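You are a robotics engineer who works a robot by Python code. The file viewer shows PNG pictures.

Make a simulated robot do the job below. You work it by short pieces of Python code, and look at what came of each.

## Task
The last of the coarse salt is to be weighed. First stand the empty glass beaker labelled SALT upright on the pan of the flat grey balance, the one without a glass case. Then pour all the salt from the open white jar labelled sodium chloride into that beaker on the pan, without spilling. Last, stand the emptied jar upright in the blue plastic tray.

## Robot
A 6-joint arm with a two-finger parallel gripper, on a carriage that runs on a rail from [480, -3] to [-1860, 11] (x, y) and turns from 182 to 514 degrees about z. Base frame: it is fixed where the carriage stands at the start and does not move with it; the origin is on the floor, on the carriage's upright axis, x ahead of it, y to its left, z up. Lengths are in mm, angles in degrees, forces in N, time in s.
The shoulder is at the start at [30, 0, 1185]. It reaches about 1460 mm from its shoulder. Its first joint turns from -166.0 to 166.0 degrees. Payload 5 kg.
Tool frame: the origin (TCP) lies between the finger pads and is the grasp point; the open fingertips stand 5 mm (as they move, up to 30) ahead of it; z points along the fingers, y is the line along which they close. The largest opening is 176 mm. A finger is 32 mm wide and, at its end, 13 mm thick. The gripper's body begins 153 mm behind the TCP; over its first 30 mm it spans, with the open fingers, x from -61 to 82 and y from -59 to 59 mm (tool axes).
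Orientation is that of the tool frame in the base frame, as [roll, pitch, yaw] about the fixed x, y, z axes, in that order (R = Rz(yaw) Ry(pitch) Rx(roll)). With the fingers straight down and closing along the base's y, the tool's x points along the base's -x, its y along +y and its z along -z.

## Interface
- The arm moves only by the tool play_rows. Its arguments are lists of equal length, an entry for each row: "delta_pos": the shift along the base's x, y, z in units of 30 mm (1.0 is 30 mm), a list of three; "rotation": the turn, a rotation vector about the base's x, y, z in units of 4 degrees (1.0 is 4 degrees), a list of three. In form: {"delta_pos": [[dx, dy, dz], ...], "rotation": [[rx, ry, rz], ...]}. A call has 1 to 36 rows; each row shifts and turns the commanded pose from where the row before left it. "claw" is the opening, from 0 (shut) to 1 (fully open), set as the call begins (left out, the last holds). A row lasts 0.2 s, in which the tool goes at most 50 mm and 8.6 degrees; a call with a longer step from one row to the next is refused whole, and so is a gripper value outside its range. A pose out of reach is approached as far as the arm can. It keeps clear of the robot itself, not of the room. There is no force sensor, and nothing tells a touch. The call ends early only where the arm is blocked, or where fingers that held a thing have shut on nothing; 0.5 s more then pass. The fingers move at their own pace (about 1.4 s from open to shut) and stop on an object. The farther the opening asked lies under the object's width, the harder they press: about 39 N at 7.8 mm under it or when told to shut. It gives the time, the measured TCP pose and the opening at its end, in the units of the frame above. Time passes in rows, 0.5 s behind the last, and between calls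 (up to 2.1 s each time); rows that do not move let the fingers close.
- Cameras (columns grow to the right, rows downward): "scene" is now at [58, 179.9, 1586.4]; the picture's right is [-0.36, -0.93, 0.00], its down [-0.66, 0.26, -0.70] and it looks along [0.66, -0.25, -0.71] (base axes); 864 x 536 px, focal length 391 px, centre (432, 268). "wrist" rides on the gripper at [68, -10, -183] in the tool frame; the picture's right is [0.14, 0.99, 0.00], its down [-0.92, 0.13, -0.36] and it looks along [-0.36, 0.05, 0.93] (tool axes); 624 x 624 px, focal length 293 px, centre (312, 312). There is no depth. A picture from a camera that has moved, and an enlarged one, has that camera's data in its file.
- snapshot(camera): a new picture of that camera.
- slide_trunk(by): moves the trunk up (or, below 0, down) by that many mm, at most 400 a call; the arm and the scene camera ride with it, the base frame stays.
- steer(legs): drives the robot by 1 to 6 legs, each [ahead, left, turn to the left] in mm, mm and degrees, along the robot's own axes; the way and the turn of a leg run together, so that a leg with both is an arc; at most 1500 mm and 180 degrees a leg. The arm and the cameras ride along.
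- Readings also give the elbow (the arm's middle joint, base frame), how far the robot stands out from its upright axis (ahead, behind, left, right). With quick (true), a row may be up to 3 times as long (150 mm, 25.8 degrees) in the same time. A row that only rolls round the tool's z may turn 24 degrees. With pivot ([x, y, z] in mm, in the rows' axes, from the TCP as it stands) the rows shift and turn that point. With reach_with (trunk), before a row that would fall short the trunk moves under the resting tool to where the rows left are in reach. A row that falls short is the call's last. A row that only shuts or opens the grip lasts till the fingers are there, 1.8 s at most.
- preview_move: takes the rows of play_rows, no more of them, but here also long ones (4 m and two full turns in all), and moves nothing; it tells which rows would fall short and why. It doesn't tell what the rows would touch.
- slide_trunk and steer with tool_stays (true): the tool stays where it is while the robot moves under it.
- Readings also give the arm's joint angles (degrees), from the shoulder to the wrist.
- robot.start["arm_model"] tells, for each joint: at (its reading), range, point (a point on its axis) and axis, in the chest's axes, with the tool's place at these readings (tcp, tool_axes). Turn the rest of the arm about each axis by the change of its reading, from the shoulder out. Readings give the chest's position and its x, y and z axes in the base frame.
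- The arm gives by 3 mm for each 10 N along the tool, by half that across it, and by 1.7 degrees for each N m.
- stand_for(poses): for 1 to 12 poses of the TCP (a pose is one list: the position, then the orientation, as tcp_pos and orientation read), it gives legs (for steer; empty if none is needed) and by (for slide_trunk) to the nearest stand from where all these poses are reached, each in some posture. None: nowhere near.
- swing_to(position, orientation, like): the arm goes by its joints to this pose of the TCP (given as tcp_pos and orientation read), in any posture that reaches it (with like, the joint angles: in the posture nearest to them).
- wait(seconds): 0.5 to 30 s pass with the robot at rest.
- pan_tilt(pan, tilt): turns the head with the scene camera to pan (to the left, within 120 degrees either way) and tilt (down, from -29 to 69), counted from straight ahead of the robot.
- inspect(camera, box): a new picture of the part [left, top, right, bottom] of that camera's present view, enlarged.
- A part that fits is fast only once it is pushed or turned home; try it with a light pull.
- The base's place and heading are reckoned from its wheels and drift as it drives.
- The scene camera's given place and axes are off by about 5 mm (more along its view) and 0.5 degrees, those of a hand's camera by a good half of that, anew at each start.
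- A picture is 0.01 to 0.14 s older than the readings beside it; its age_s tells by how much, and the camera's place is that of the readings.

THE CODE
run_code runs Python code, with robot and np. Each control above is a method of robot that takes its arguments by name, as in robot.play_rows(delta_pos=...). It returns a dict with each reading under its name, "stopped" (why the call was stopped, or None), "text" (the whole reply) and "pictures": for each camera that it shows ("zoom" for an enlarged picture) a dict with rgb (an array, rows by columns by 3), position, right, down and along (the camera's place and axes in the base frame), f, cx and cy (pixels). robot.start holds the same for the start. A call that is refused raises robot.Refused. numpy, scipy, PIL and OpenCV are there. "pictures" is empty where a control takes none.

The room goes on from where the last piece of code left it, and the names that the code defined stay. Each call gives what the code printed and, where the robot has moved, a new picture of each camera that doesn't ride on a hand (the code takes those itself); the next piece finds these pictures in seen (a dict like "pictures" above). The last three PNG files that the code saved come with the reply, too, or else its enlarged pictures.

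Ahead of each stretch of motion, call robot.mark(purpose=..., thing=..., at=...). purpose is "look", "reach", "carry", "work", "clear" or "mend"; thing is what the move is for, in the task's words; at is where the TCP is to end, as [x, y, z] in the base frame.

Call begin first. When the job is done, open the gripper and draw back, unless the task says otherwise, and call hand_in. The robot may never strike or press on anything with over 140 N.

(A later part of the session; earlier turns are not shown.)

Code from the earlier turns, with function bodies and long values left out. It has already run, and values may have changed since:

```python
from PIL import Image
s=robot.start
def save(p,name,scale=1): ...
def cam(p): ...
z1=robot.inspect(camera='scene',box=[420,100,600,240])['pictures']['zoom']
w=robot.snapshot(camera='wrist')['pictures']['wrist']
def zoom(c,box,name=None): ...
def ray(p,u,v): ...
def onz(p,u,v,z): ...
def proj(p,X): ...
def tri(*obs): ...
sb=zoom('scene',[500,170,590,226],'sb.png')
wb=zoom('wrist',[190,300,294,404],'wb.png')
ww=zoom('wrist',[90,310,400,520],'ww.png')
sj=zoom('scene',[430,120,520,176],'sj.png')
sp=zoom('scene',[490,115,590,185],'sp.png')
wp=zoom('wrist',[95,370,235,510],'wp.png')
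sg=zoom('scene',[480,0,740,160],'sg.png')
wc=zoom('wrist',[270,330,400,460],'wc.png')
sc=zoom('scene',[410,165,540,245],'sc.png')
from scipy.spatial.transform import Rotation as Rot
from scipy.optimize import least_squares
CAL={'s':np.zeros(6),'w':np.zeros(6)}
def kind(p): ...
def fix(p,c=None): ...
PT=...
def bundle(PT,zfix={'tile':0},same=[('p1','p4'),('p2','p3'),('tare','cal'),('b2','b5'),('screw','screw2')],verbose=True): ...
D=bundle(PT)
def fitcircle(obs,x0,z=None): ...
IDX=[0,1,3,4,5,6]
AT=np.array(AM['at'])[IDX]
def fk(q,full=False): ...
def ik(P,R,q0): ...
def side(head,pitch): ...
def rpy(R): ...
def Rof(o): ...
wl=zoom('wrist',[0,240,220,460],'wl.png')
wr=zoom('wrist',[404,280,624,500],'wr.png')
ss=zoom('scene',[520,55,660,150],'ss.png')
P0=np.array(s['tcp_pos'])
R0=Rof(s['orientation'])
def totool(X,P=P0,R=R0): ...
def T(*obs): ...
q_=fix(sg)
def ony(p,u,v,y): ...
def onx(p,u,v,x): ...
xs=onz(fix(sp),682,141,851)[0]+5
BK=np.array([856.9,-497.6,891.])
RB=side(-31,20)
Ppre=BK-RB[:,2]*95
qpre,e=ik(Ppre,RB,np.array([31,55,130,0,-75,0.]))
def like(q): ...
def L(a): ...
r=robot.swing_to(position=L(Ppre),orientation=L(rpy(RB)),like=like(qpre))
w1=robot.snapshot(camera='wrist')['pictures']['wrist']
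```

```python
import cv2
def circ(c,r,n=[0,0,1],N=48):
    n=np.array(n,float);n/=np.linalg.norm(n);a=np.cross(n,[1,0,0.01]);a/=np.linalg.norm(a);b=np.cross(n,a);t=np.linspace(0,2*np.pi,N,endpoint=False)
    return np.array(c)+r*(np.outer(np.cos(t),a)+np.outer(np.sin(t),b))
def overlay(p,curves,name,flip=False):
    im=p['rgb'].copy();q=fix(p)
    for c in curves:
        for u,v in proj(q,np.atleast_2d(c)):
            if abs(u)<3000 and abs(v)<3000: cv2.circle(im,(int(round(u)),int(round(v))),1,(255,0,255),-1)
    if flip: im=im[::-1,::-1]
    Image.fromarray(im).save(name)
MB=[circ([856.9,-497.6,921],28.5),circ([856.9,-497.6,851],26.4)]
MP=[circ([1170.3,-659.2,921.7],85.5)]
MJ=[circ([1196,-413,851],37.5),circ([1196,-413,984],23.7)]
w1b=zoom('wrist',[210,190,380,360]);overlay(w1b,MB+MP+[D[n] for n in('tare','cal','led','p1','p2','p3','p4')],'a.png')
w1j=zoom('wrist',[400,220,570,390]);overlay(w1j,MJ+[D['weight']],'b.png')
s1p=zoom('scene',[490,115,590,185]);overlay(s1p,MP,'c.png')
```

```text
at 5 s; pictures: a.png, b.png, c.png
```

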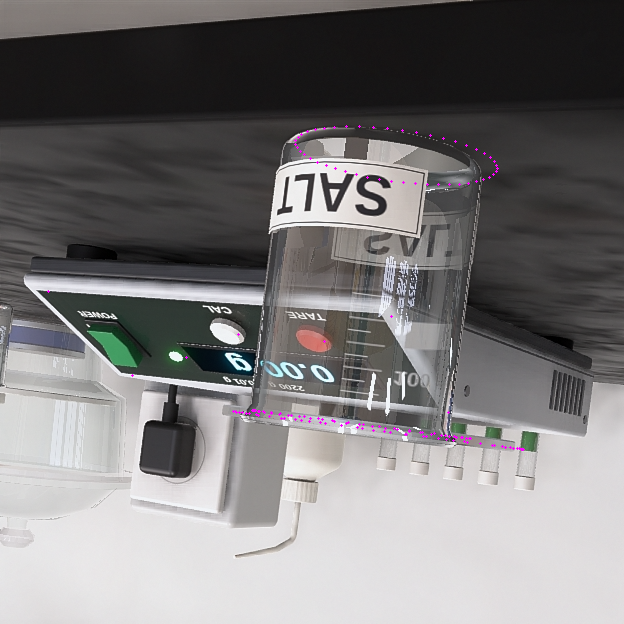

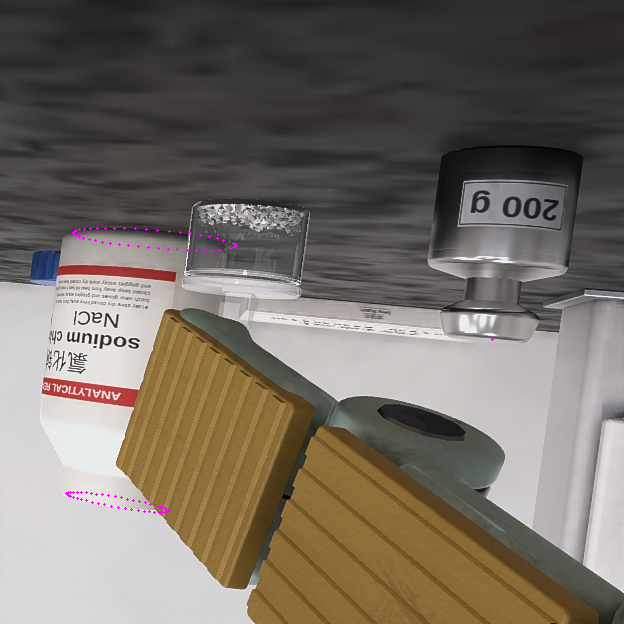

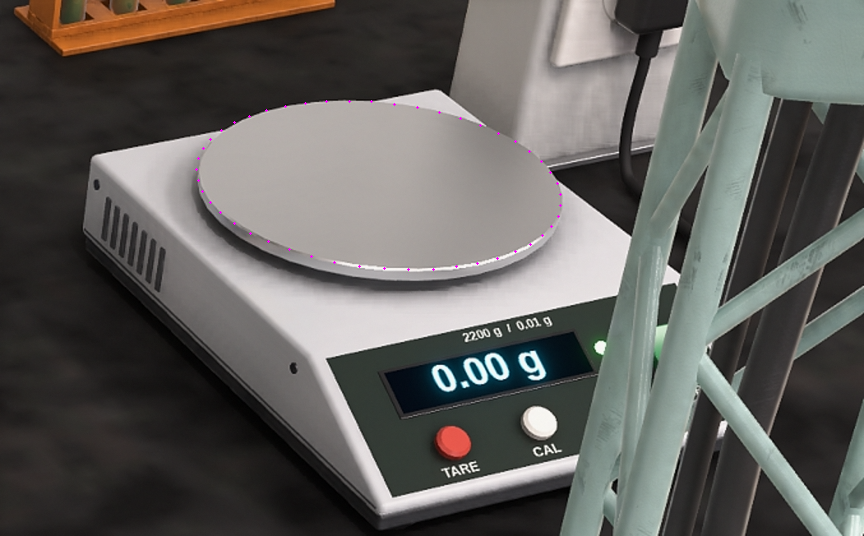

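```python
PT['rim'].append((w1b,343,427));PT['cal'].append((w1b,226,332));PT['led'].append((w1b,176,356));PT['p3'].append((w1b,38,290));PT['p4'].append((w1b,125,375));PT['weight'].append((w1j,487,339))
PT['kR']=[(ss,714,347),(wl,275,116)];PT['kL']=[(ss,204,451),(wr,315,156)]
D=bundle(PT)
for n in ('rim','cal','led','p3','p4','weight'): print(n,[(proj(fix(p),D[n])-[u,v]).round(1).tolist() for p,u,v in PT[n]])
print(totool(D['kR']),totool(D['kL']))
panobs=[(sp,[(197,170),(215,135),(260,110),(340,100),(215,210),(270,245),(350,265),(420,268),(561,200)]),(wp,[(85,420),(110,365),(165,329),(235,320),(320,340),(395,390),(436,465),(420,520),(380,555),(140,530),(100,480)])]
print('pan',fitcircle(panobs,[1170,-655,925,80])[0])
print('bbase',fitcircle([(sb,[(286,395),(300,422),(335,442),(380,449),(425,441),(450,422)]),(wb,[(232,226),(262,194),(305,181),(350,194),(378,222),(385,250)])],[856,-497,850,25])[0])
print('jar base',fitcircle([(sj,[(262,425),(280,455),(320,474),(365,481),(410,475),(445,458)]),(ww,[(330,405),(343,395),(360,393),(378,398),(388,410)])],[1150,-430,852,35])[0])
o,d=ray(fix(w1b),514,448);print('pan edge',o+d*630)
o,d=ray(fix(w1b),375,127);print('beaker bottom front',o+d*270)
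```

```text
cost 11.55197305164772 45
[-0.  -2.  -7.7  0.2  0.7  0.3] [2.4 2.6 4.  0.1 0.1 0.1]
[ 1.7 -3.   2.9  0.4 -0.3  0.1] [1.9 1.3 1.5 0.1 0.1 0.1]
tile [ 375.7 -436.2   -0.2] [3.8 3.3 1.5]
bolt1 [ 644.7 -159.8    3.1] [4.1 3.6 6.1]
b2 [ 686.1 -145.3   51.8] [3.9 3.6 4.6]
b3 [ 686.6 -102.4   49.6] [4.  3.7 5.8]
b4 [687.   81.4  50.3] [4.3 4.  5.6]
b5 [686.4 123.4  51.9] [4.2 4.  4.6]
door [ 851.5 -111.5   98.4] [4.1 3.7 5.9]
rim [ 851.3 -500.1  917.8] [1.  2.1 1.1]
tare [1000.5 -606.7  881.4] [1.3 2.3 1.4]
cal [ 999.8 -652.2  881.4] [1.2 2.3 1.3]
led [1029.  -702.6  892.3] [1.2 2.3 1.4]
p1 [1050.9 -567.5  903.5] [1.3 2.3 1.5]
p2 [ 985.6 -567.9  870.1] [1.2 2.3 1.4]
p3 [ 985.4 -755.9  870. ] [1.1 2.4 1.3]
p4 [1051.9 -755.2  903.5] [1.2 2.4 1.4]
screw [1065.2 -561.2  892.1] [1.9 2.4 2. ]
screw2 [1253.7 -562.6  892.1] [2.6 2.6 2. ]
MC [ 919.  -194.4  865.2] [1.7 2.6 1.8]
dot [ 854.7 -224.8  861.7] [1.6 2.5 1.8]
plus [ 860.9 -267.7  861.9] [1.6 2.4 1.8]
l1 [ 958.8 -183.2  865. ] [1.7 2.7 1.8]
l2 [ 940.1 -186.   863.1] [1.7 2.6 1.8]
l3 [ 949.1 -261.6  864.8] [1.7 2.5 1.9]
l4 [ 968.8 -259.2  865.9] [1.7 2.6 1.9]
weight [ 961.1 -309.   895.5] [1.3 2.4 1.3]
kR [ 610.3 -489.6 1256.4] [1.  2.1 1.5]
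kL [ 610.4 -277.3 1255.4] [1.1 2.  1.4]
rim [[0.6, 1.9], [-0.8, 0.0], [0.6, 0.3]]
cal [[0.3, -0.0], [-0.5, -0.6], [0.8, 0.3]]
led [[1.2, 0.6], [-0.1, 0.0], [0.6, 0.1]]
p3 [[1.2, -0.0], [0.5, 0.5], [-0.2, 0.2]]
p4 [[-0.9, -0.4], [0.4, 0.4], [-1.0, -0.1]]
weight [[1.1, -0.4], [0.4, 0.3], [0.1, -0.2]]
[  20.3 -107.   -40.8] [ 20.6 105.3 -39.4]
pan [1168.5 -665.3  914.6   86.1]
bbase [ 852.1 -500.9  848.8   26.6]
jar base [1192.9 -417.1  846.9   37.6]
pan edge [1199.2 -586.6  915.8]
beaker bottom front [ 834.9 -492.5  845.2]
at 5 s; pictures: none, as the robot has not moved
```

```python
SYM=[ # (pic,u,v,sx,sy)
 ([15,88.5,4.5],[(wl,494,79,1,-1),(wl,499,214,-1,-1),(wr,118,69,1,1),(wr,79,191,-1,1),(ss,629,474,1,-1),(ss,570,437,-1,-1)]),
 ([15,89,-37],[(wl,388,124,1,-1),(wl,401,288,-1,-1),(wr,217,141,1,1),(wr,165,284,-1,1)]),
 ([15,92,-87],[(wl,136,241,1,-1),(wl,187,456,-1,-1),(wr,429,304,1,1),(wr,339,484,-1,1)]),
 ([17,106,-41],[(wl,275,116,1,-1),(wr,315,156,1,1),(ss,714,347,1,-1),(ss,204,451,1,1)]),
]
PT.pop('kR');PT.pop('kL')
POSE={}
def key(p): return tuple(np.round(p['position'],0)) if kind(p)=='w' else None
def fix(p,c=None,pose=None):
    c=(c or CAL)[kind(p)]+(POSE if pose is None else pose).get(key(p),0)
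    R=np.array([p['right'],p['down'],p['along']]).T
    R2=R@Rot.from_rotvec(np.radians(c[3:])).as_matrix()
    q=dict(p);q['position']=np.array(p['position'])+R@c[:3];q['right'],q['down'],q['along']=R2.T
    return q
def bundle(PT,zfix={'tile':0},same=[('p1','p4'),('p2','p3'),('tare','cal'),('b2','b5'),('screw','screw2')],show=()):
    names=list(PT);X0=np.array([T(*PT[n])[0] for n in names])
    keys=sorted({key(o[0]) for n in names for o in PT[n]}-{None});nk=len(keys);ns=len(SYM);o0=12+6*nk+3*ns
    def res(x):
        c={'s':x[:6],'w':x[6:12]};pose=dict(zip(keys,x[12:12+6*nk].reshape(-1,6)));S=x[12+6*nk:o0].reshape(-1,3);X=x[o0:].reshape(-1,3);r=[];cache={}
        def pr(p,P,u,v,k=1):
            if id(p) not in cache: cache[id(p)]=fix(p,c,pose)
            r.extend((proj(cache[id(p)],P)-[u,v])/np.hypot(1.0,p['f']*0.0004)/k)
        for n,P in zip(names,X):
            for p,u,v in PT[n]: pr(p,P,u,v)
        for (g,obs),P in zip(SYM,S):
            for p,u,v,sx,sy in obs: pr(p,P0+R0@(P*[sx,sy,1]),u,v,2)
        r.extend((S[0]-SYM[0][0])/[1,1,1])
        D=dict(zip(names,X))
        for n,z in zfix.items(): r.append((D[n][2]-z)/1.5)
        for a,b in same: r.append((D[a][2]-D[b][2])/0.5)
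        r+=list(x[:6]/[4,4,7,.4,.4,.4])+list(x[6:12]/[2.3,2.3,4,.25,.25,.25])
        for k in keys: r.extend(pose[k]/[.4,.4,.4,.1,.1,.1])
        return np.array(r)
    o=least_squares(res,np.r_[np.zeros(12+6*nk),np.ravel([g for g,_ in SYM]),X0.ravel()],x_scale='jac')
    C=np.linalg.inv(o.jac.T@o.jac);sd=np.sqrt(np.diag(C))
    CAL['s']=o.x[:6];CAL['w']=o.x[6:12];POSE.clear();POSE.update(zip(keys,o.x[12:12+6*nk].reshape(-1,6)))
    D=dict(zip(names,o.x[o0:].reshape(-1,3)))
    print('cost',o.cost,len(o.fun)-len(o.x));print(CAL['s'].round(2).tolist());print(CAL['w'].round(2).tolist(),sd[6:12].round(2).tolist());print([v.round(2).tolist() for v in POSE.values()],o.x[12+6*nk:o0])
    for i,n in enumerate(names):
        if n in show: print(n,D[n].round(1),sd[o0+3*i:o0+3+3*i].round(1))
    return D
D=bundle(PT,show=('rim','p1','p4','weight','tile'))
bobs=[(sb,[(286,395),(300,422),(335,442),(380,449),(425,441),(450,422)]),(wb,[(232,226),(262,194),(305,181),(350,194),(378,222),(385,250)])]
jobs=[(sj,[(262,425),(280,455),(320,474),(365,481),(410,475),(445,458)]),(ww,[(330,405),(343,395),(360,393),(378,398),(388,410)])]
print('pan',fitcircle(panobs,[1170,-655,925,80])[0])
print('bbase',fitcircle(bobs,[856,-497,850,25])[0])
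print('jar base',fitcircle(jobs,[1150,-430,852,35])[0])
o,d=ray(fix(w1b),514,448);print('pan edge',o+d*630)
o,d=ray(fix(w1b),375,127);print('beaker bottom front',o+d*266)
```

```text
cost 26.465021112901784 70
[-2.55, -3.8, -2.03, 0.3, 0.73, 0.45]
[2.53, -0.72, 4.68, 0.22, -0.25, 0.14] [0.47, 0.69, 1.11, 0.14, 0.12, 0.1]
[[-0.34, -0.02, -0.03, 0.02, -0.03, 0.06], [0.42, -0.01, 0.07, 0.02, -0.01, -0.04]] [ 16.1  88.5   4.6  16.3  90.6 -34.3  15.9  92.  -85.2  17.4 106.1 -39.7]
tile [ 383.1 -433.7    0.4] [3.1 2.2 1.5]
rim [ 853.  -498.7  920.7] [0.9 0.7 0.9]
p1 [1051.1 -565.8  907.1] [1.6 1.2 1.6]
p4 [1051.4 -751.9  907.1] [1.6 1.6 1.6]
weight [ 963.  -308.4  898.6] [1.2 0.9 1.1]
pan [1167.4 -663.   918.5   85.7]
bbase [ 854.4 -499.3  851.4   26.4]
jar base [1193.3 -416.7  850.9   37.4]
pan edge [1201.7 -585.6  919.7]
beaker bottom front [ 834.2 -489.8  849.2]
at 5 s; pictures: none, as the robot has not moved
```

```python
from scipy.spatial.transform import Slerp
CMD=[Ppre.copy(),RB.copy()]
def rows_of(poses,start=None):
    P,R=start or CMD;dp=[];dr=[]
    for P1,R1 in poses:
        dp.append(L((np.array(P1)-P)/30));dr.append(L(np.degrees(Rot.from_matrix(R1@R.T).as_rotvec())/4));P,R=np.array(P1,float),R1
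    return dp,dr
def play(poses,claw=None,**k):
    global last
    dp,dr=rows_of(poses)
    if claw is not None: k['claw']=claw/176
    last=robot.play_rows(delta_pos=dp,rotation=dr,**k)
    CMD[0],CMD[1]=np.array(poses[-1][0],float),poses[-1][1]
    print('t',last['time_s'],'stopped',last['stopped'],'tcp',last['tcp_pos'],'err',np.array(last['tcp_pos'])-CMD[0],'rot err',np.degrees(Rot.from_matrix(Rof(last['orientation'])@CMD[1].T).as_rotvec()),'width',last['width'],'q',last['joint angles'],'chest',last['chest position'])
    return last
def ease(n,a=0.35):
    t=(np.arange(n*20)+.5)/(n*20);v=np.minimum(1,np.minimum(t,1-t)/a);v=np.sin(v*np.pi/2);c=np.cumsum(v);return (c/c[-1])[19::20]
def line(P1,R1,n):
    sl=Slerp([0,1],Rot.from_matrix([CMD[1],R1]));return [(CMD[0]+(np.array(P1)-CMD[0])*t,sl(min(t,1)).as_matrix()) for t in ease(n)]
def hold(n=1): return [(CMD[0].copy(),CMD[1].copy())]*n
BK=np.array([853.5,-499.,890.])
Pg=BK-RB[:,2]*5
play(line(Pg,RB,7),claw=84)
w2=robot.snapshot(camera='wrist')['pictures']['wrist']
overlay(w2,[circ([853.5,-499,920],28.5),circ([853.5,-499,850],26.4)],'a.png')
```

```text
t 7.1 stopped None tcp [849.9, -496.3, 890.2] err [ 0.4  0.3 -1.5] rot err [ 0.1 -0.2  0.2] width 83.4 q [31.3, 59.9, 0.0, 118.2, -0.5, -68.2, 0.2] chest [0.3, 0.4, 1185.1]
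at 7 s; pictures: scene, a.png
```

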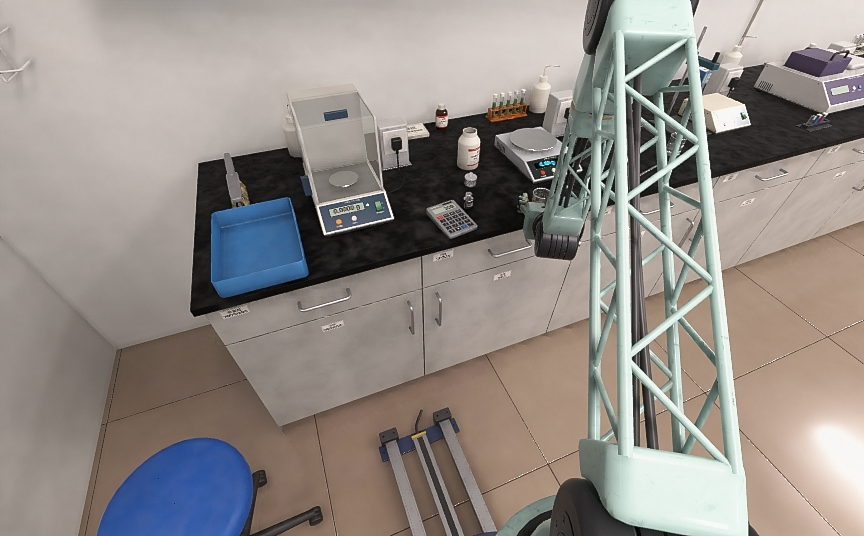

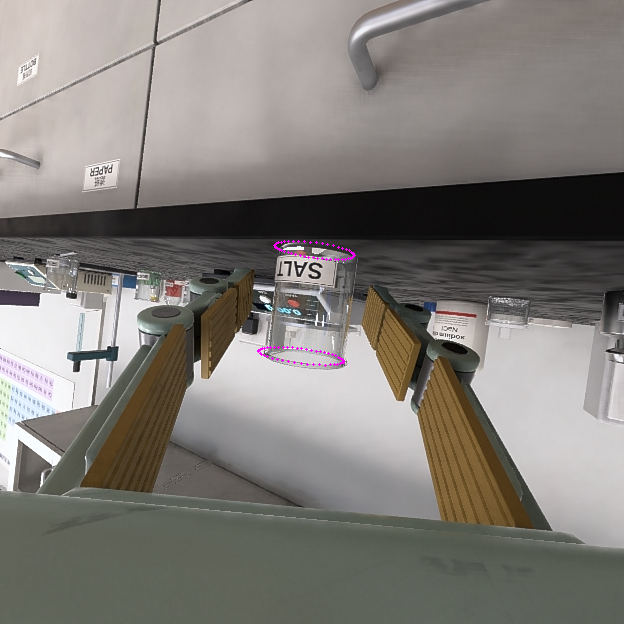

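```python
w2b=zoom('wrist',[220,210,400,390]);overlay(w2b,[circ([853.5,-499,920],28.5),circ([853.5,-499,850],26.4)],'a.png')
play(hold(1),claw=46)
GB=(np.array(last['tcp_pos']),Rof(last['orientation']))
w3b=zoom('wrist',[220,210,400,390],'b.png')
```

```text
t 8.3 stopped None tcp [849.7, -496.4, 890.3] err [ 0.2  0.2 -1.4] rot err [ 0.1 -0.2  0.2] width 53.1 q [31.3, 59.9, 0.0, 118.2, -0.5, -68.2, 0.1] chest [0.2, 0.4, 1185.1]
at 8 s; pictures: scene, a.png, b.png
```

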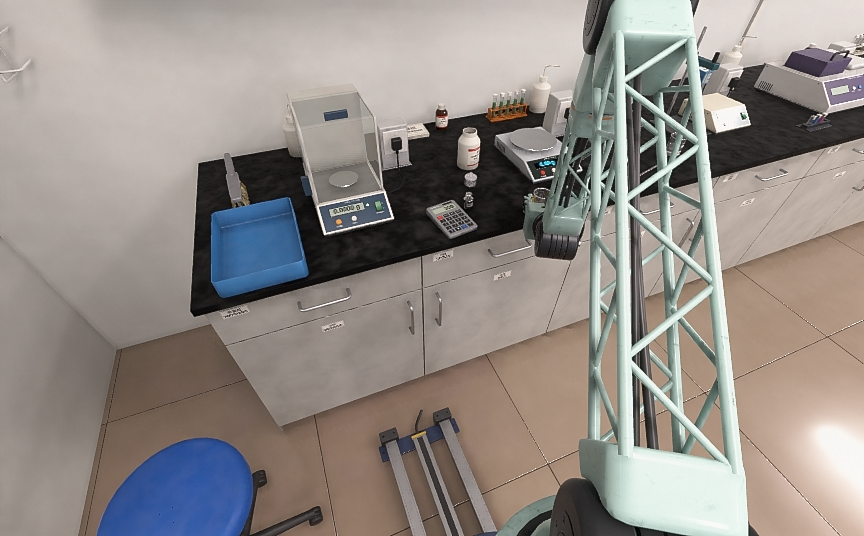

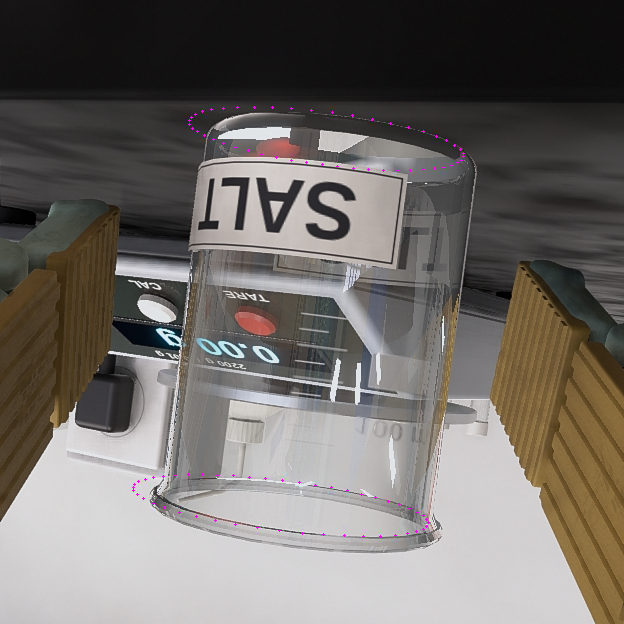

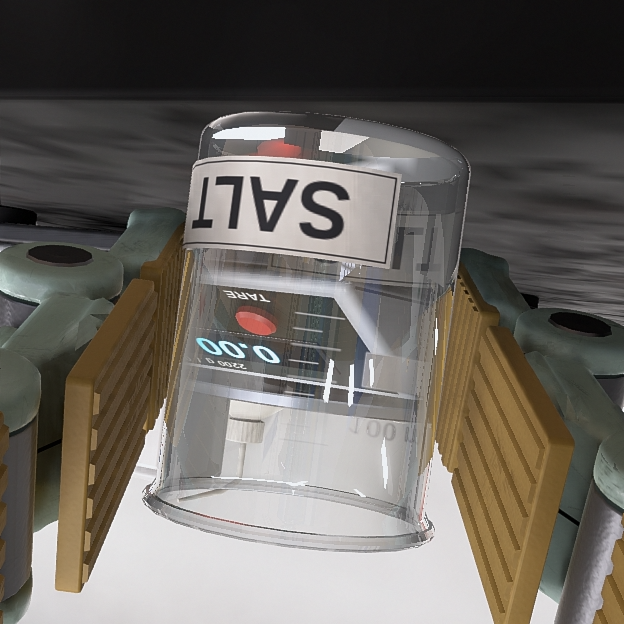

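```python
from math import comb
def bez(ctrl,R1,n,rw=(0,1),a=0.35):
    C=np.array([CMD[0]]+[np.array(c,float) for c in ctrl]);m=len(C)-1;u=np.linspace(0,1,400)
    B=sum(comb(m,i)*np.outer((1-u)**(m-i)*u**i,C[i]) for i in range(m+1))
    sl_=np.r_[0,np.cumsum(np.linalg.norm(np.diff(B,axis=0),axis=1))];sl_/=sl_[-1]
    sl=Slerp([0,1],Rot.from_matrix([CMD[1],R1]));out=[]
    for t in ease(n,a):
        w_=np.clip((t-rw[0])/(rw[1]-rw[0]),0,1);w_=w_*w_*(3-2*w_)
        out.append((np.array([np.interp(t,sl_,B[:,k]) for k in range(3)]),sl(w_).as_matrix()))
    return out
PAN=np.array([1167.5,-662.5,919.])
Pp=np.array([PAN[0]-4,PAN[1]+2.4,CMD[0][2]+69.5])
path=bez([CMD[0]+[0,0,120],Pp+[-40,22,55],Pp+[0,0,9]],RB,15)
for P,R in path: print(P)
robot.mark(purpose='carry',thing='glass beaker labelled SALT',at=L(Pp))
play(path)
w4=robot.snapshot(camera='wrist')['pictures']['wrist'];save(w4,'a.png')
w4b=zoom('wrist',[170,130,450,410]);overlay(w4b,[circ(PAN,85.5)],'b.png')
s4=zoom('scene',[490,105,590,180]);overlay(s4,[circ(PAN,85.5),circ(PAN+[0,0,9],26.4),circ(PAN+[0,0,81],28.5)],'c.png')
```

```text
[ 849.7 -496.7  897.1]
[ 852.4 -498.1  912.4]
[ 862.9 -503.5  933.7]
[ 883.5 -514.1  954.5]
[ 911.  -528.4  970.9]
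[ 941.5 -544.2  982.4]
[ 972.9 -560.4  990.1]
[1004.7 -577.   994.8]
[1036.8 -593.6  997. ]
[1068.9 -610.3  996.8]
[1099.9 -626.5  993.9]
[1127.1 -640.8  988.5]
[1147.8 -651.7  981.2]
[1159.9 -658.1  973.7]
[1163.5 -660.1  970.2]
t 10.3 stopped stopped in row 7: the held thing left the tool; the commanded pose is now the measured one tcp [965.9, -556.9, 989.8] err [-197.6  103.2   19.6] rot err [ 0.1 -0.2  0.2] width 44.2 q [30.8, 54.9, 0.0, 102.9, 0.1, -47.9, 0.1] chest [0.2, 0.4, 1185.1]
at 11 s; pictures: scene, a.png, b.png, c.png
```

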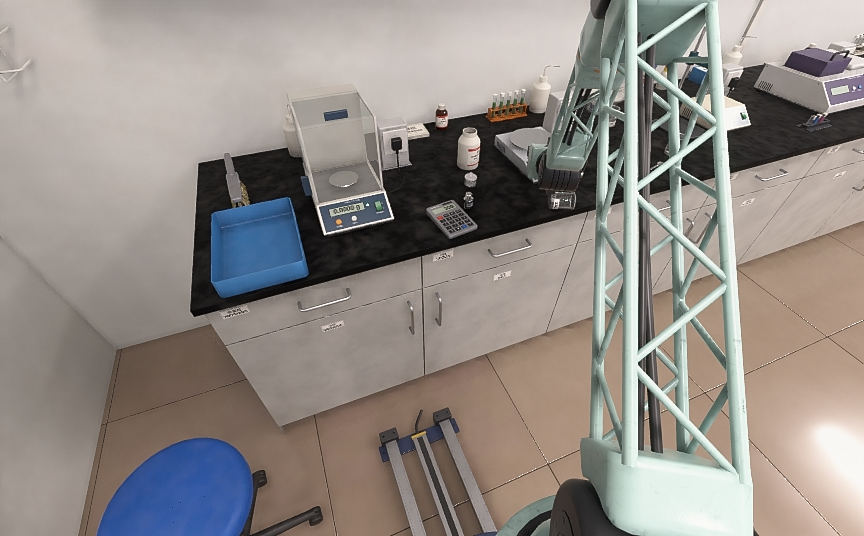

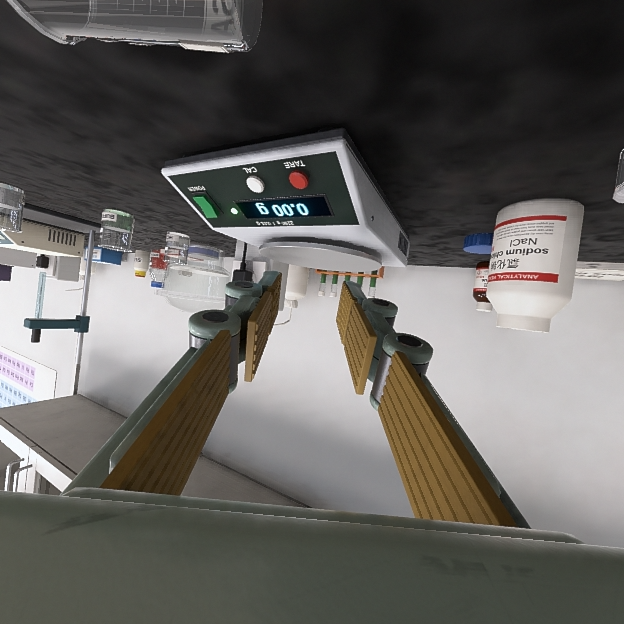

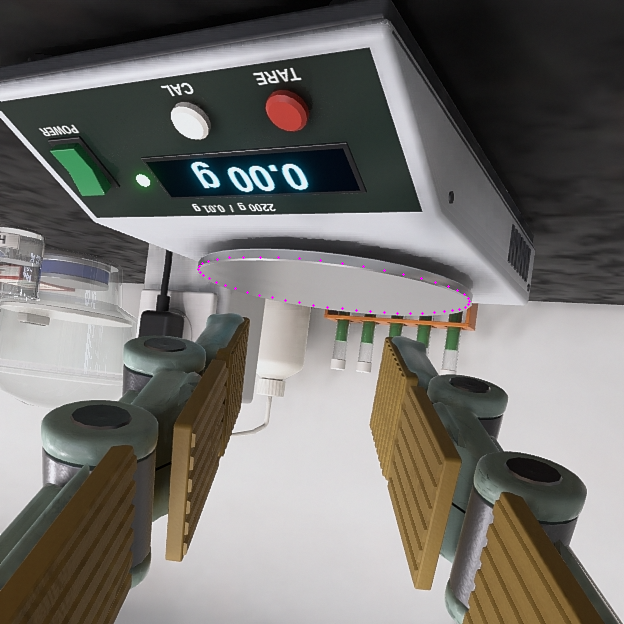

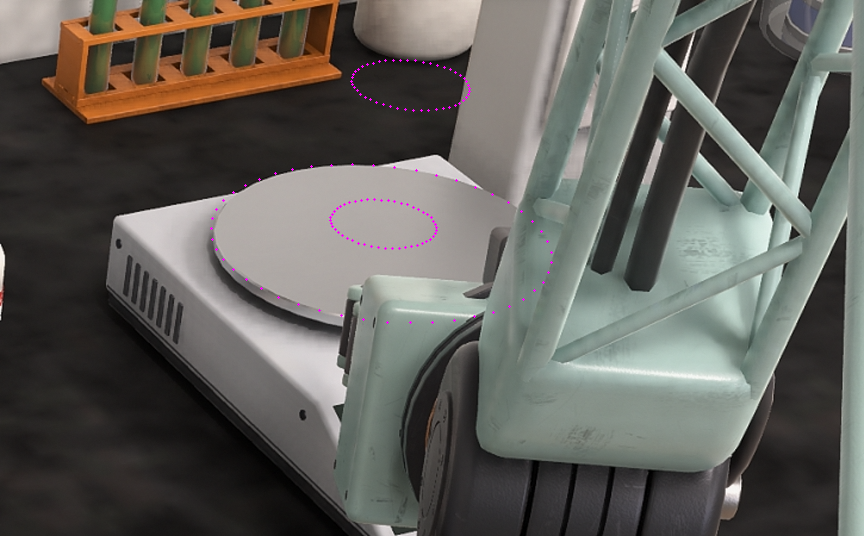

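```python
CMD=[np.array(last['tcp_pos']),Rof(last['orientation'])]
print(last['text'])
r=robot.inspect(camera='scene',box=[520,172,610,228]);s5=r['pictures']['zoom'];save(s5,'a.png');print(r['text'])
w5=robot.snapshot(camera='wrist')['pictures']['wrist'];save(w5,'b.png')
w5b=zoom('wrist',[0,0,300,300],'c.png')
```

```text
time_s: 10.3
tcp_pos: [965.9, -556.9, 989.8]
orientation: [179.6, 70.1, 148.8]
width: 44.2
joint angles: [30.8, 54.9, 0.0, 102.9, 0.1, -47.9, 0.1]
elbow: [507.8, -285.5, 1522.9]
joints allow a turn about the tool's z of: [170.0, -170.0]
trunk travel left (down, up): [-152.0, 198.0]
robot x, y, heading: [2.5, -0.6, 0.0]
stands out: [1013.0, 2091.0, 352.0, 605.0]
chest position: [0.2, 0.4, 1185.1]
chest axes: [[1.0, 0.0, 0.0], [0.0, 1.0, 0.0], [0.0, 0.0, 1.0]]
head pan, tilt: [-21.1, 45.3]
stopped in row 7: the held thing left the tool; the commanded pose is now the measured one
9.57 times; it has an f, cx and cy of its own
at 11 s; pictures: a.png, b.png, c.png
```

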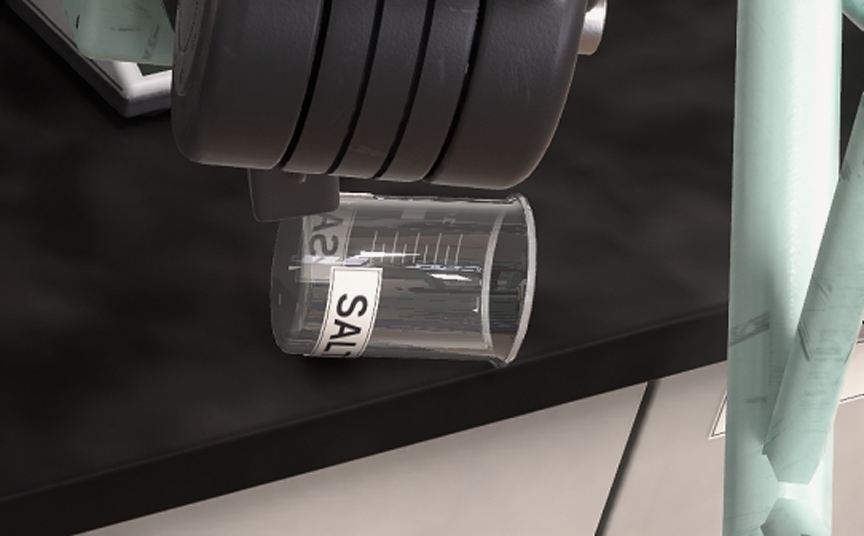

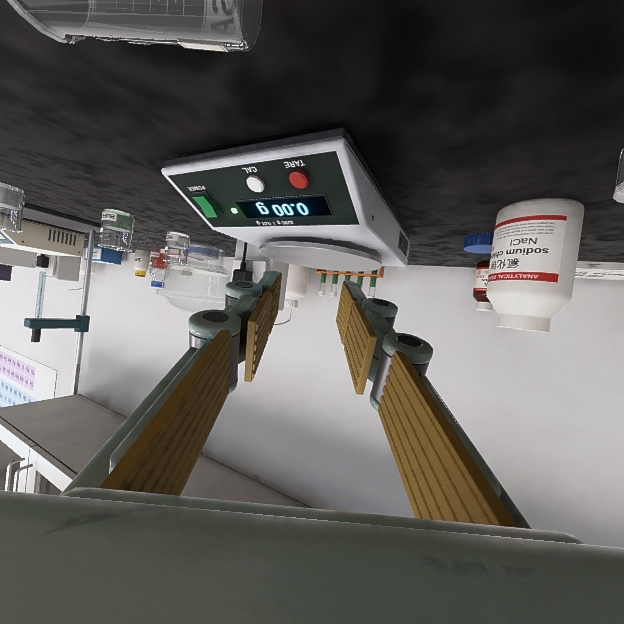

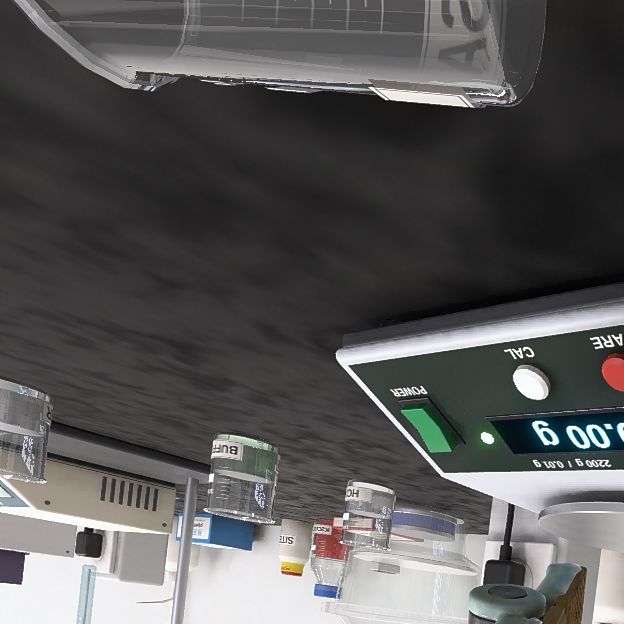

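```python
# wrist camera in the tool frame
def wtool(p):
    q=fix(w,pose={});q=dict(p,position=totool(q['position']),right=R0.T@q['right'],down=R0.T@q['down'],along=R0.T@q['along']);return q
def tx(p,u,v,x): return onx(wtool(p),u,v,x)
print('open83: tips',tx(w2b,120,206,16),tx(w2b,521,262,16),'tips-',tx(w2b,491,398,-16),'rear',tx(w2b,64,254,16),tx(w2b,568,327,16),tx(w2b,540,487,-16),tx(w2b,66,425,-16))
print('held: rear',tx(w3b,156,265,16),tx(w3b,485,315,16),tx(w3b,449,476,-16),'mid',tx(w3b,85,378,16),tx(w3b,551,447,16),tx(w3b,80,592,-16),'knuckle',tx(w3b,60,255,17.4),tx(w3b,580,323,17.4))
print('44: tips',tx(w4b,250,317,16),tx(w4b,385,338,16),tx(w4b,370,432,-16),'rear',tx(w4b,219,360,16),tx(w4b,405,377,16),'mid',tx(w4b,190,428,16),tx(w4b,445,461,16),'knuckle',tx(w4b,163,347,17.4),tx(w4b,468,387,17.4))
# beaker in hand before the slip
def rimfit(obs,g,r=28.3,free_r=False):
    def res(x):
        n=np.array([np.cos(x[4])*np.cos(x[3]),np.cos(x[4])*np.sin(x[3]),np.sin(x[4])]);C=circ(x[:3],r,n,720);out=[]
        for q,pts in obs:
            U=proj(q,C)
            for pt in pts: out.append(np.min(np.linalg.norm(U-pt,axis=1)))
        return out
    o=least_squares(res,g,diff_step=1e-4);return o.x,o.fun
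q5=fix(s5)
print('rim centre',onz(q5,509,281,849.5+28.3),'bottom centre',onz(q5,292,276,849.5+26.4))
print('edge',onz(q5,0,498,849.5),onz(q5,728,305,849.5))
print('rim far',T((s5,524,196),(w5b,140,90)))
```

```text
open83: tips [ 16.  -41.9  29. ] [16.  42.4 27.8] tips- [-16.   42.7  29.3] rear [ 16.  -44.4  -9. ] [ 16.   43.3 -12.2] [-16.   45.7 -10.8] [-16.  -42.3  -9.9]
held: rear [ 16.  -28.6  -8.2] [ 16.   28.8 -11.7] [-16.   28.5 -11. ] mid [ 16.  -29.6 -59.5] [ 16.   29.7 -62.3] [-16.  -28.6 -59.5] knuckle [ 17.4 -43.8 -14.3] [ 17.4  44.8 -13.5]
44: tips [ 16.  -22.3  31.7] [16.  22.1 28.3] [-16.   22.3  24.6] rear [ 16.  -25.4 -17.1] [ 16.   24.  -10.5] mid [ 16.  -24.6 -61.3] [ 16.   25.7 -61.4] knuckle [ 17.4 -39.9 -16.9] [ 17.4  39.8 -16.3]
rim centre [ 831.6 -606.   877.8] bottom centre [ 862.2 -543.7  875.9]
edge [ 824.1 -415.6  849.5] [ 823.5 -697.5  849.5]
rim far (array([ 851.6, -621.5,  893.5]), [0.6, 0.6])
at 11 s; pictures: none, as the robot has not moved
```

```python
ZB=849.5
Bb=np.array([862.5,-542.5,ZB+26.4]);Br=np.array([831.6,-606.5,ZB+28.3]);U=(Br-Bb)/np.linalg.norm(Br-Bb);print(np.linalg.norm(Br-Bb),np.degrees(np.arctan2(U[1],U[0])))
ML=[circ(Bb,26.4,U),circ(Br,28.3,U)]
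overlay(s5,ML,'a.png');overlay(w5b,ML,'b.png')
def lying_grasp(Bb,U,p=20,h=38):
    dn=np.array([0,0,-1.]);dn-=U*(dn@U);dn/=np.linalg.norm(dn);p=np.radians(p)
    z=np.cos(p)*dn-np.sin(p)*U;x=-np.cos(p)*U-np.sin(p)*dn;y=np.cross(z,x)
    return Bb+U*h-z*11,np.array([x,y,z]).T
PL,RL=lying_grasp(Bb,U);print(PL,rpy(RL))
def curq(): return np.array(last['joint angles'])[IDX]
PLpre=PL-RL[:,2]*105
qL,e=ik(PLpre,RL,np.array([38,45,80,30,50,70.]));print(PLpre,qL,e, ik(PL,RL,qL))
HP=np.array([[sx*16,sy*36,30] for sx in(1,-1) for sy in(1,-1)]+[[96,sy*15-10,-201] for sy in (1,-1)]+[[sx*40,sy*59,-158] for sx in(1,-1) for sy in(1,-1)])
q0=curq()
for t in np.linspace(0,1,11):
    P,R,J=fk(q0+(qL-q0)*t,True);H=P+HP@R.T;print(round(t,1),P,J[4],H[np.argmin(H[:,2])])
```

```text
71.09444422737967 -115.7718311539846
[ 844.5 -579.8  887.3] [180.  -18.5  64.2]
[ 830.  -609.8  986.9] [43.1 60.6 54.8 18.6 71.2 65.6] 5.943952467174975e-13 (array([41.3, 64.5, 59. , 20. , 63.2, 64.3]), np.float64(2.093622890743737e-12))
0.0 [ 966.2 -558.1  989.9] [ 697.5 -397.4 1103.3] [ 967.2 -600.6  964.6]
0.1 [ 963.9 -591.6  960.8] [ 717.3 -429.5 1115.1] [ 959.7 -629.   928.6]
0.2 [ 957.1 -618.3  936.6] [ 734.9 -461.8 1129. ] [ 947.8 -648.9  898.8]
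0.3 [ 946.9 -637.7  917.9] [ 750.  -494.1 1144.9] [ 933.  -660.1  876. ]
0.4 [ 934.3 -649.8  905.4] [ 762.8 -526.4 1162.8] [ 916.5 -663.   861.1]
0.5 [ 920.  -655.   899.8] [ 772.9 -558.2 1182.4] [ 899.4 -658.4  854.9]
0.6 [ 904.5 -654.   901.6] [ 780.5 -589.5 1203.8] [ 882.1 -647.5  857.9]
0.7 [ 888.1 -647.7  911.1] [ 785.4 -620.  1226.7] [ 864.8 -631.7  870.5]
0.8 [ 870.5 -637.4  928.6] [ 787.6 -649.5 1250.9] [ 840.6 -644.   889.7]
0.9 [ 851.3 -624.3  954. ] [ 787.2 -677.9 1276.3] [ 818.6 -622.   916.9]
1.0 [ 830.  -609.8  986.9] [ 784.1 -704.9 1302.8] [ 860.  -630.6  953.4]
at 11 s; pictures: a.png, b.png
```

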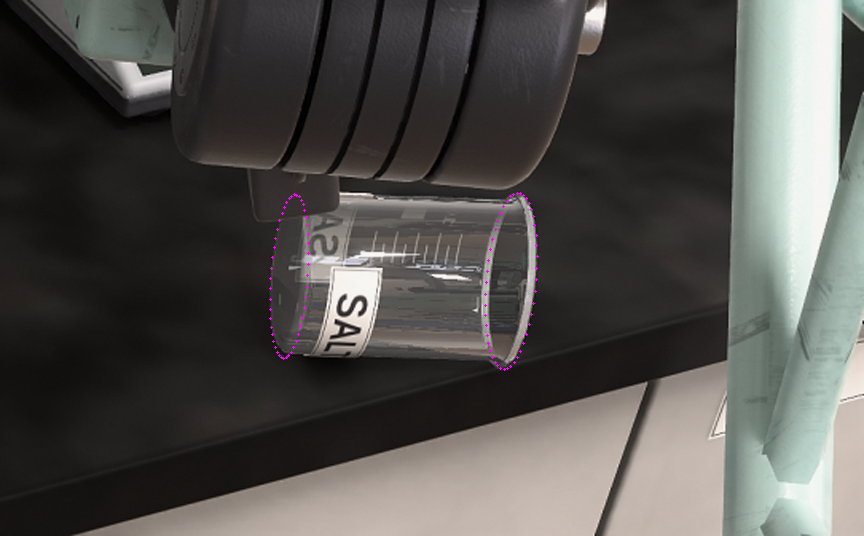

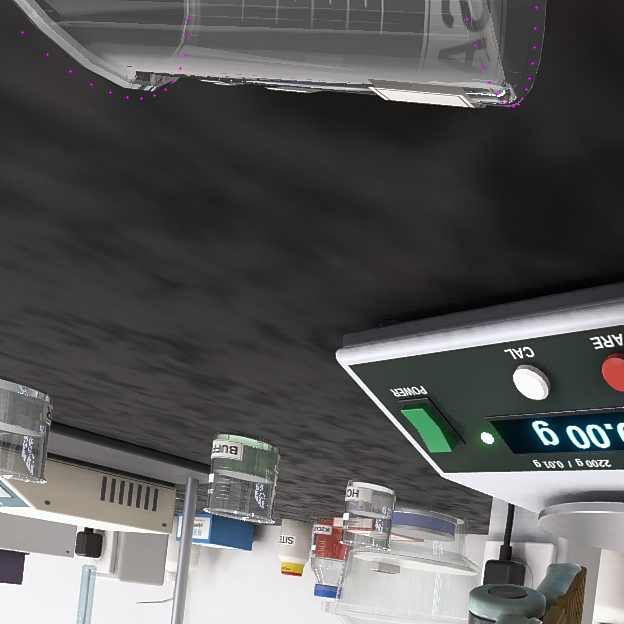

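```python
def ik_pos(P,qw,q3):
    o=least_squares(lambda x: fk(np.r_[x,qw])[0]-P,q3);return np.r_[o.x,qw]
def sm(t): t=np.clip(t,0,1);return t*t*(3-2*t)
q0=curq();Pf,Rf=fk(q0);dR0=Rot.from_matrix(CMD[1]@Rf.T).as_rotvec();print(np.degrees(dR0),CMD[0]-Pf)
path=[];q=q0.copy()
for t in ease(19,0.25):
    q5=q0[4]+(qL[4]-q0[4])*t;q4=q0[3]+(qL[3]-q0[3])*sm((t-.45)/.55);q6=q0[5]+(qL[5]-q0[5])*t
    P=CMD[0]+(PLpre-CMD[0])*t+[0,0,30*np.sin(np.pi*t)]
    q=ik_pos(P,[q4,q5,q6],q[:3]);R=Rot.from_rotvec(dR0*(1-sm((t-.45)/.55))).as_matrix()@fk(q)[1];path.append((P,R));print(P,q)
dp,dr=rows_of(path);print(np.linalg.norm(dr,axis=1)*4)
pv=robot.preview_move(delta_pos=dp,rotation=dr);print(pv)
```

```text
[0.  0.  0.1] [-0.3  1.2 -0.1]
[ 964.5 -557.5  990.8] [ 30.8  54.5 103.    0.1 -46.6   0.8]
[ 960.3 -559.1  993.5] [ 31.   53.4 102.8   0.1 -43.    2.8]
[ 953.9 -561.6  997.7] [ 31.3  51.8 102.4   0.1 -37.4   5.9]
[ 946.  -564.7 1002.7] [ 31.7  50.1 101.4   0.1 -30.4   9.7]
[ 937.3 -568.  1007.6] [ 32.1  48.6 100.    0.1 -22.8  13.9]
[ 928.5 -571.4 1011.8] [ 32.5  47.5  98.2   0.1 -15.2  18.1]
[ 919.8 -574.8 1015.1] [32.9 46.7 96.   0.1 -7.5 22.3]
[ 911.1 -578.2 1017.3] [33.3 46.3 93.4  0.1  0.2 26.5]
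[ 902.3 -581.6 1018.3] [33.7 46.3 90.5  0.2  7.8 30.7]
[ 893.6 -585.1 1018.1] [34.2 46.6 87.2  1.2 15.5 35. ]
[ 884.8 -588.5 1016.7] [35.  47.4 83.7  3.3 23.1 39.2]
[ 876.1 -591.9 1014.2] [36.  48.6 79.8  6.2 30.8 43.4]
[ 867.4 -595.3 1010.5] [37.3 50.1 75.7  9.4 38.4 47.6]
[ 858.6 -598.7 1006. ] [38.8 52.  71.4 12.6 46.1 51.8]
[ 849.9 -602.  1000.7] [40.3 54.2 66.8 15.4 53.7 56. ]
[ 842.  -605.1  995.4] [41.6 56.6 62.4 17.4 60.7 59.8]
[ 835.6 -607.6  990.9] [42.5 58.7 58.5 18.3 66.3 62.9]
[ 831.4 -609.2  988. ] [43.  60.1 55.8 18.6 69.9 64.9]
[ 830.  -609.8  986.9] [43.1 60.6 54.8 18.6 71.2 65.6]
[1.1 3.2 4.8 5.9 6.4 6.5 6.5 6.5 6.6 7.4 8.4 9.1 9.5 9.5 9.  7.6 5.5 3.2 1. ]
{'stopped': None, 'text': 'every row is in reach', 'every row is in reach': '', 'pictures': {}}
at 11 s; pictures: scene
```

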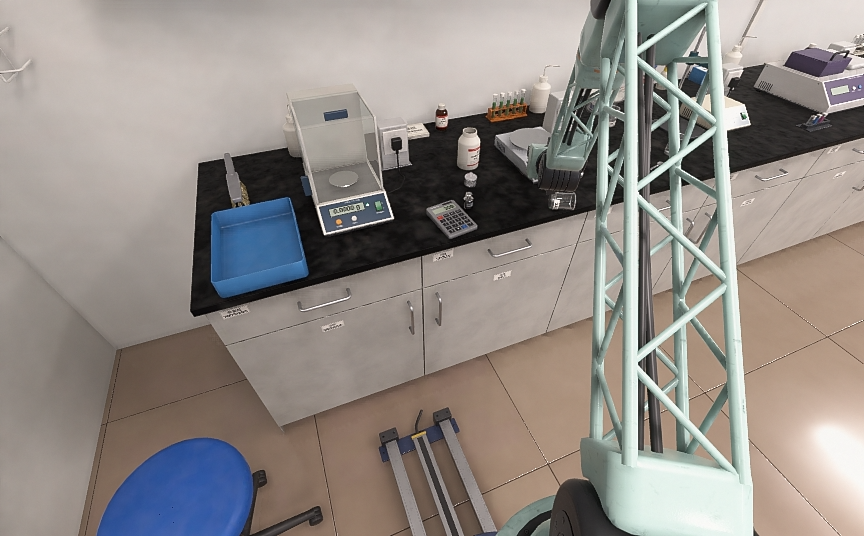

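```python
def retime(dense,vmax=38,wmax=8.0,a=None,ramp=4):
    P=np.array([p for p,_ in dense]);Rr=Rot.from_matrix([R for _,R in dense])
    ds=np.linalg.norm(np.diff(P,axis=0),axis=1)/vmax;dw=np.degrees((Rr[1:]*Rr[:-1].inv()).magnitude())/wmax
    c=np.r_[0,np.cumsum((ds**4+dw**4)**.25+1e-9)];n=int(np.ceil(c[-1]+2*ramp*(1-2/np.pi)));sl=Slerp(c,Rr)
    return [(np.array([np.interp(t,c,P[:,k]) for k in range(3)]),sl(min(t,c[-1])).as_matrix()) for t in ease(n,min(.5,ramp/n))*c[-1]]
dense=[];q=q0.copy()
for t in np.linspace(0,1,80):
    q5=q0[4]+(qL[4]-q0[4])*t;q4=q0[3]+(qL[3]-q0[3])*sm((t-.45)/.55);q6=q0[5]+(qL[5]-q0[5])*t
    P=CMD[0]+(PLpre-CMD[0])*t+[0,0,25*np.sin(np.pi*t)]
    q=ik_pos(P,[q4,q5,q6],q[:3]);dense.append((P,Rot.from_rotvec(dR0*(1-sm((t-.45)/.55))).as_matrix()@fk(q)[1]))
path=retime(dense);print(len(path))
robot.mark(purpose='mend',thing='glass beaker labelled SALT',at=L(PL))
play(path,claw=86)
w6=robot.snapshot(camera='wrist')['pictures']['wrist'];overlay(w6,ML,'a.png')
w6b=zoom('wrist',[230,190,390,350]);overlay(w6b,ML,'b.png')
s6=zoom('scene',[520,160,620,222]);overlay(s6,ML,'c.png')
```

```text
18
t 15.3 stopped None tcp [831.8, -611.2, 987.3] err [ 1.8 -1.4  0.4] rot err [ 0.2  0.1 -0.2] width 86.2 q [43.1, 60.8, 0.0, 54.3, 18.6, 71.7, 65.9] chest [0.2, 0.5, 1185.1]
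at 15 s; pictures: scene, a.png, b.png, c.png
```

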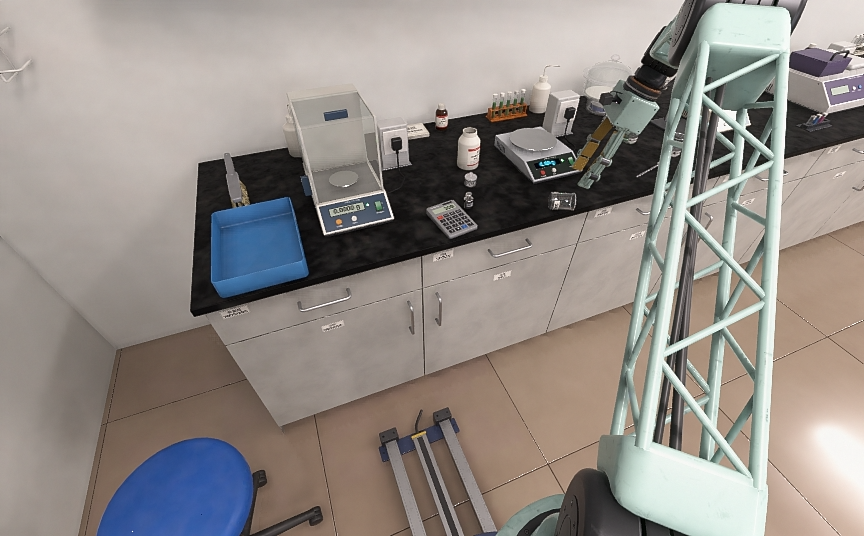

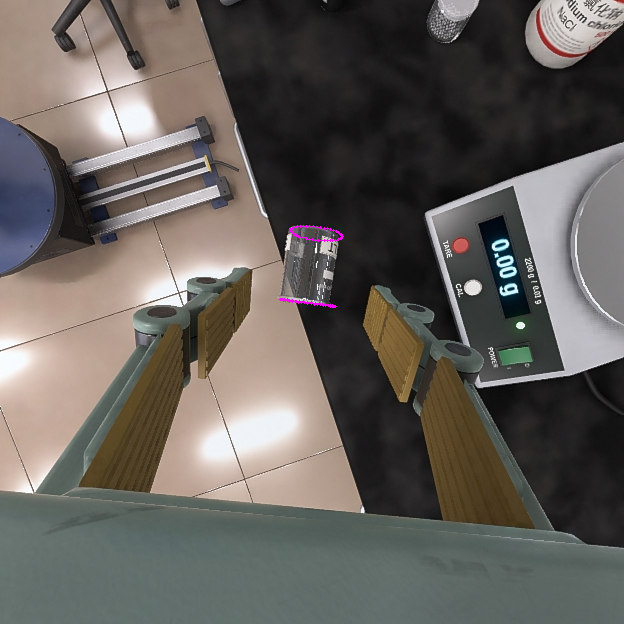

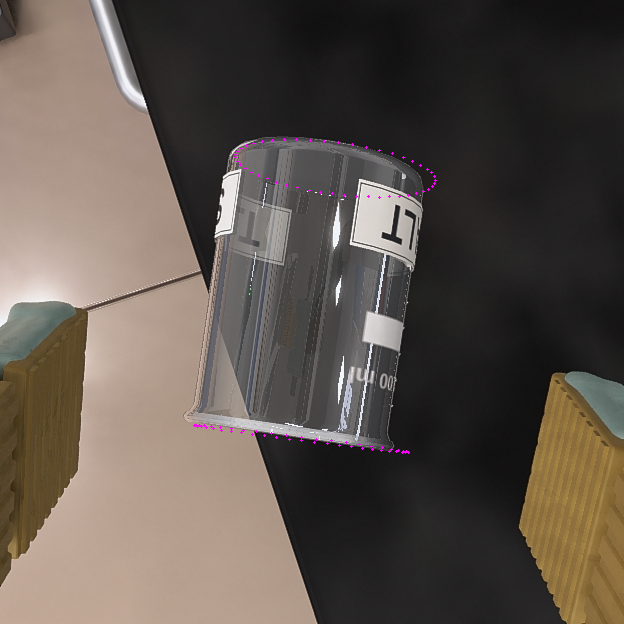

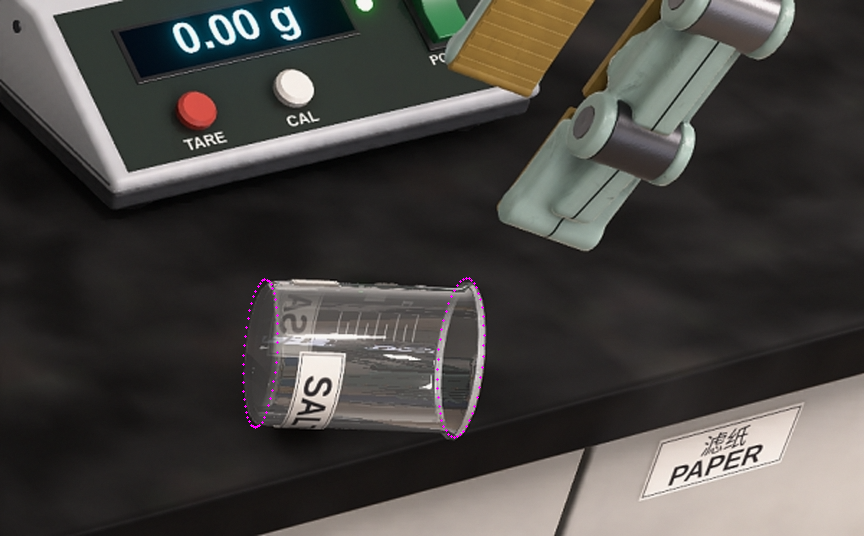

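```python
w6p=zoom('wrist',[410,180,624,394],'a.png')
w6f=zoom('wrist',[80,60,260,240],'b.png')
s6g=zoom('scene',[540,110,680,197],'c.png')
```

```text
at 15 s; pictures: a.png, b.png, c.png
```

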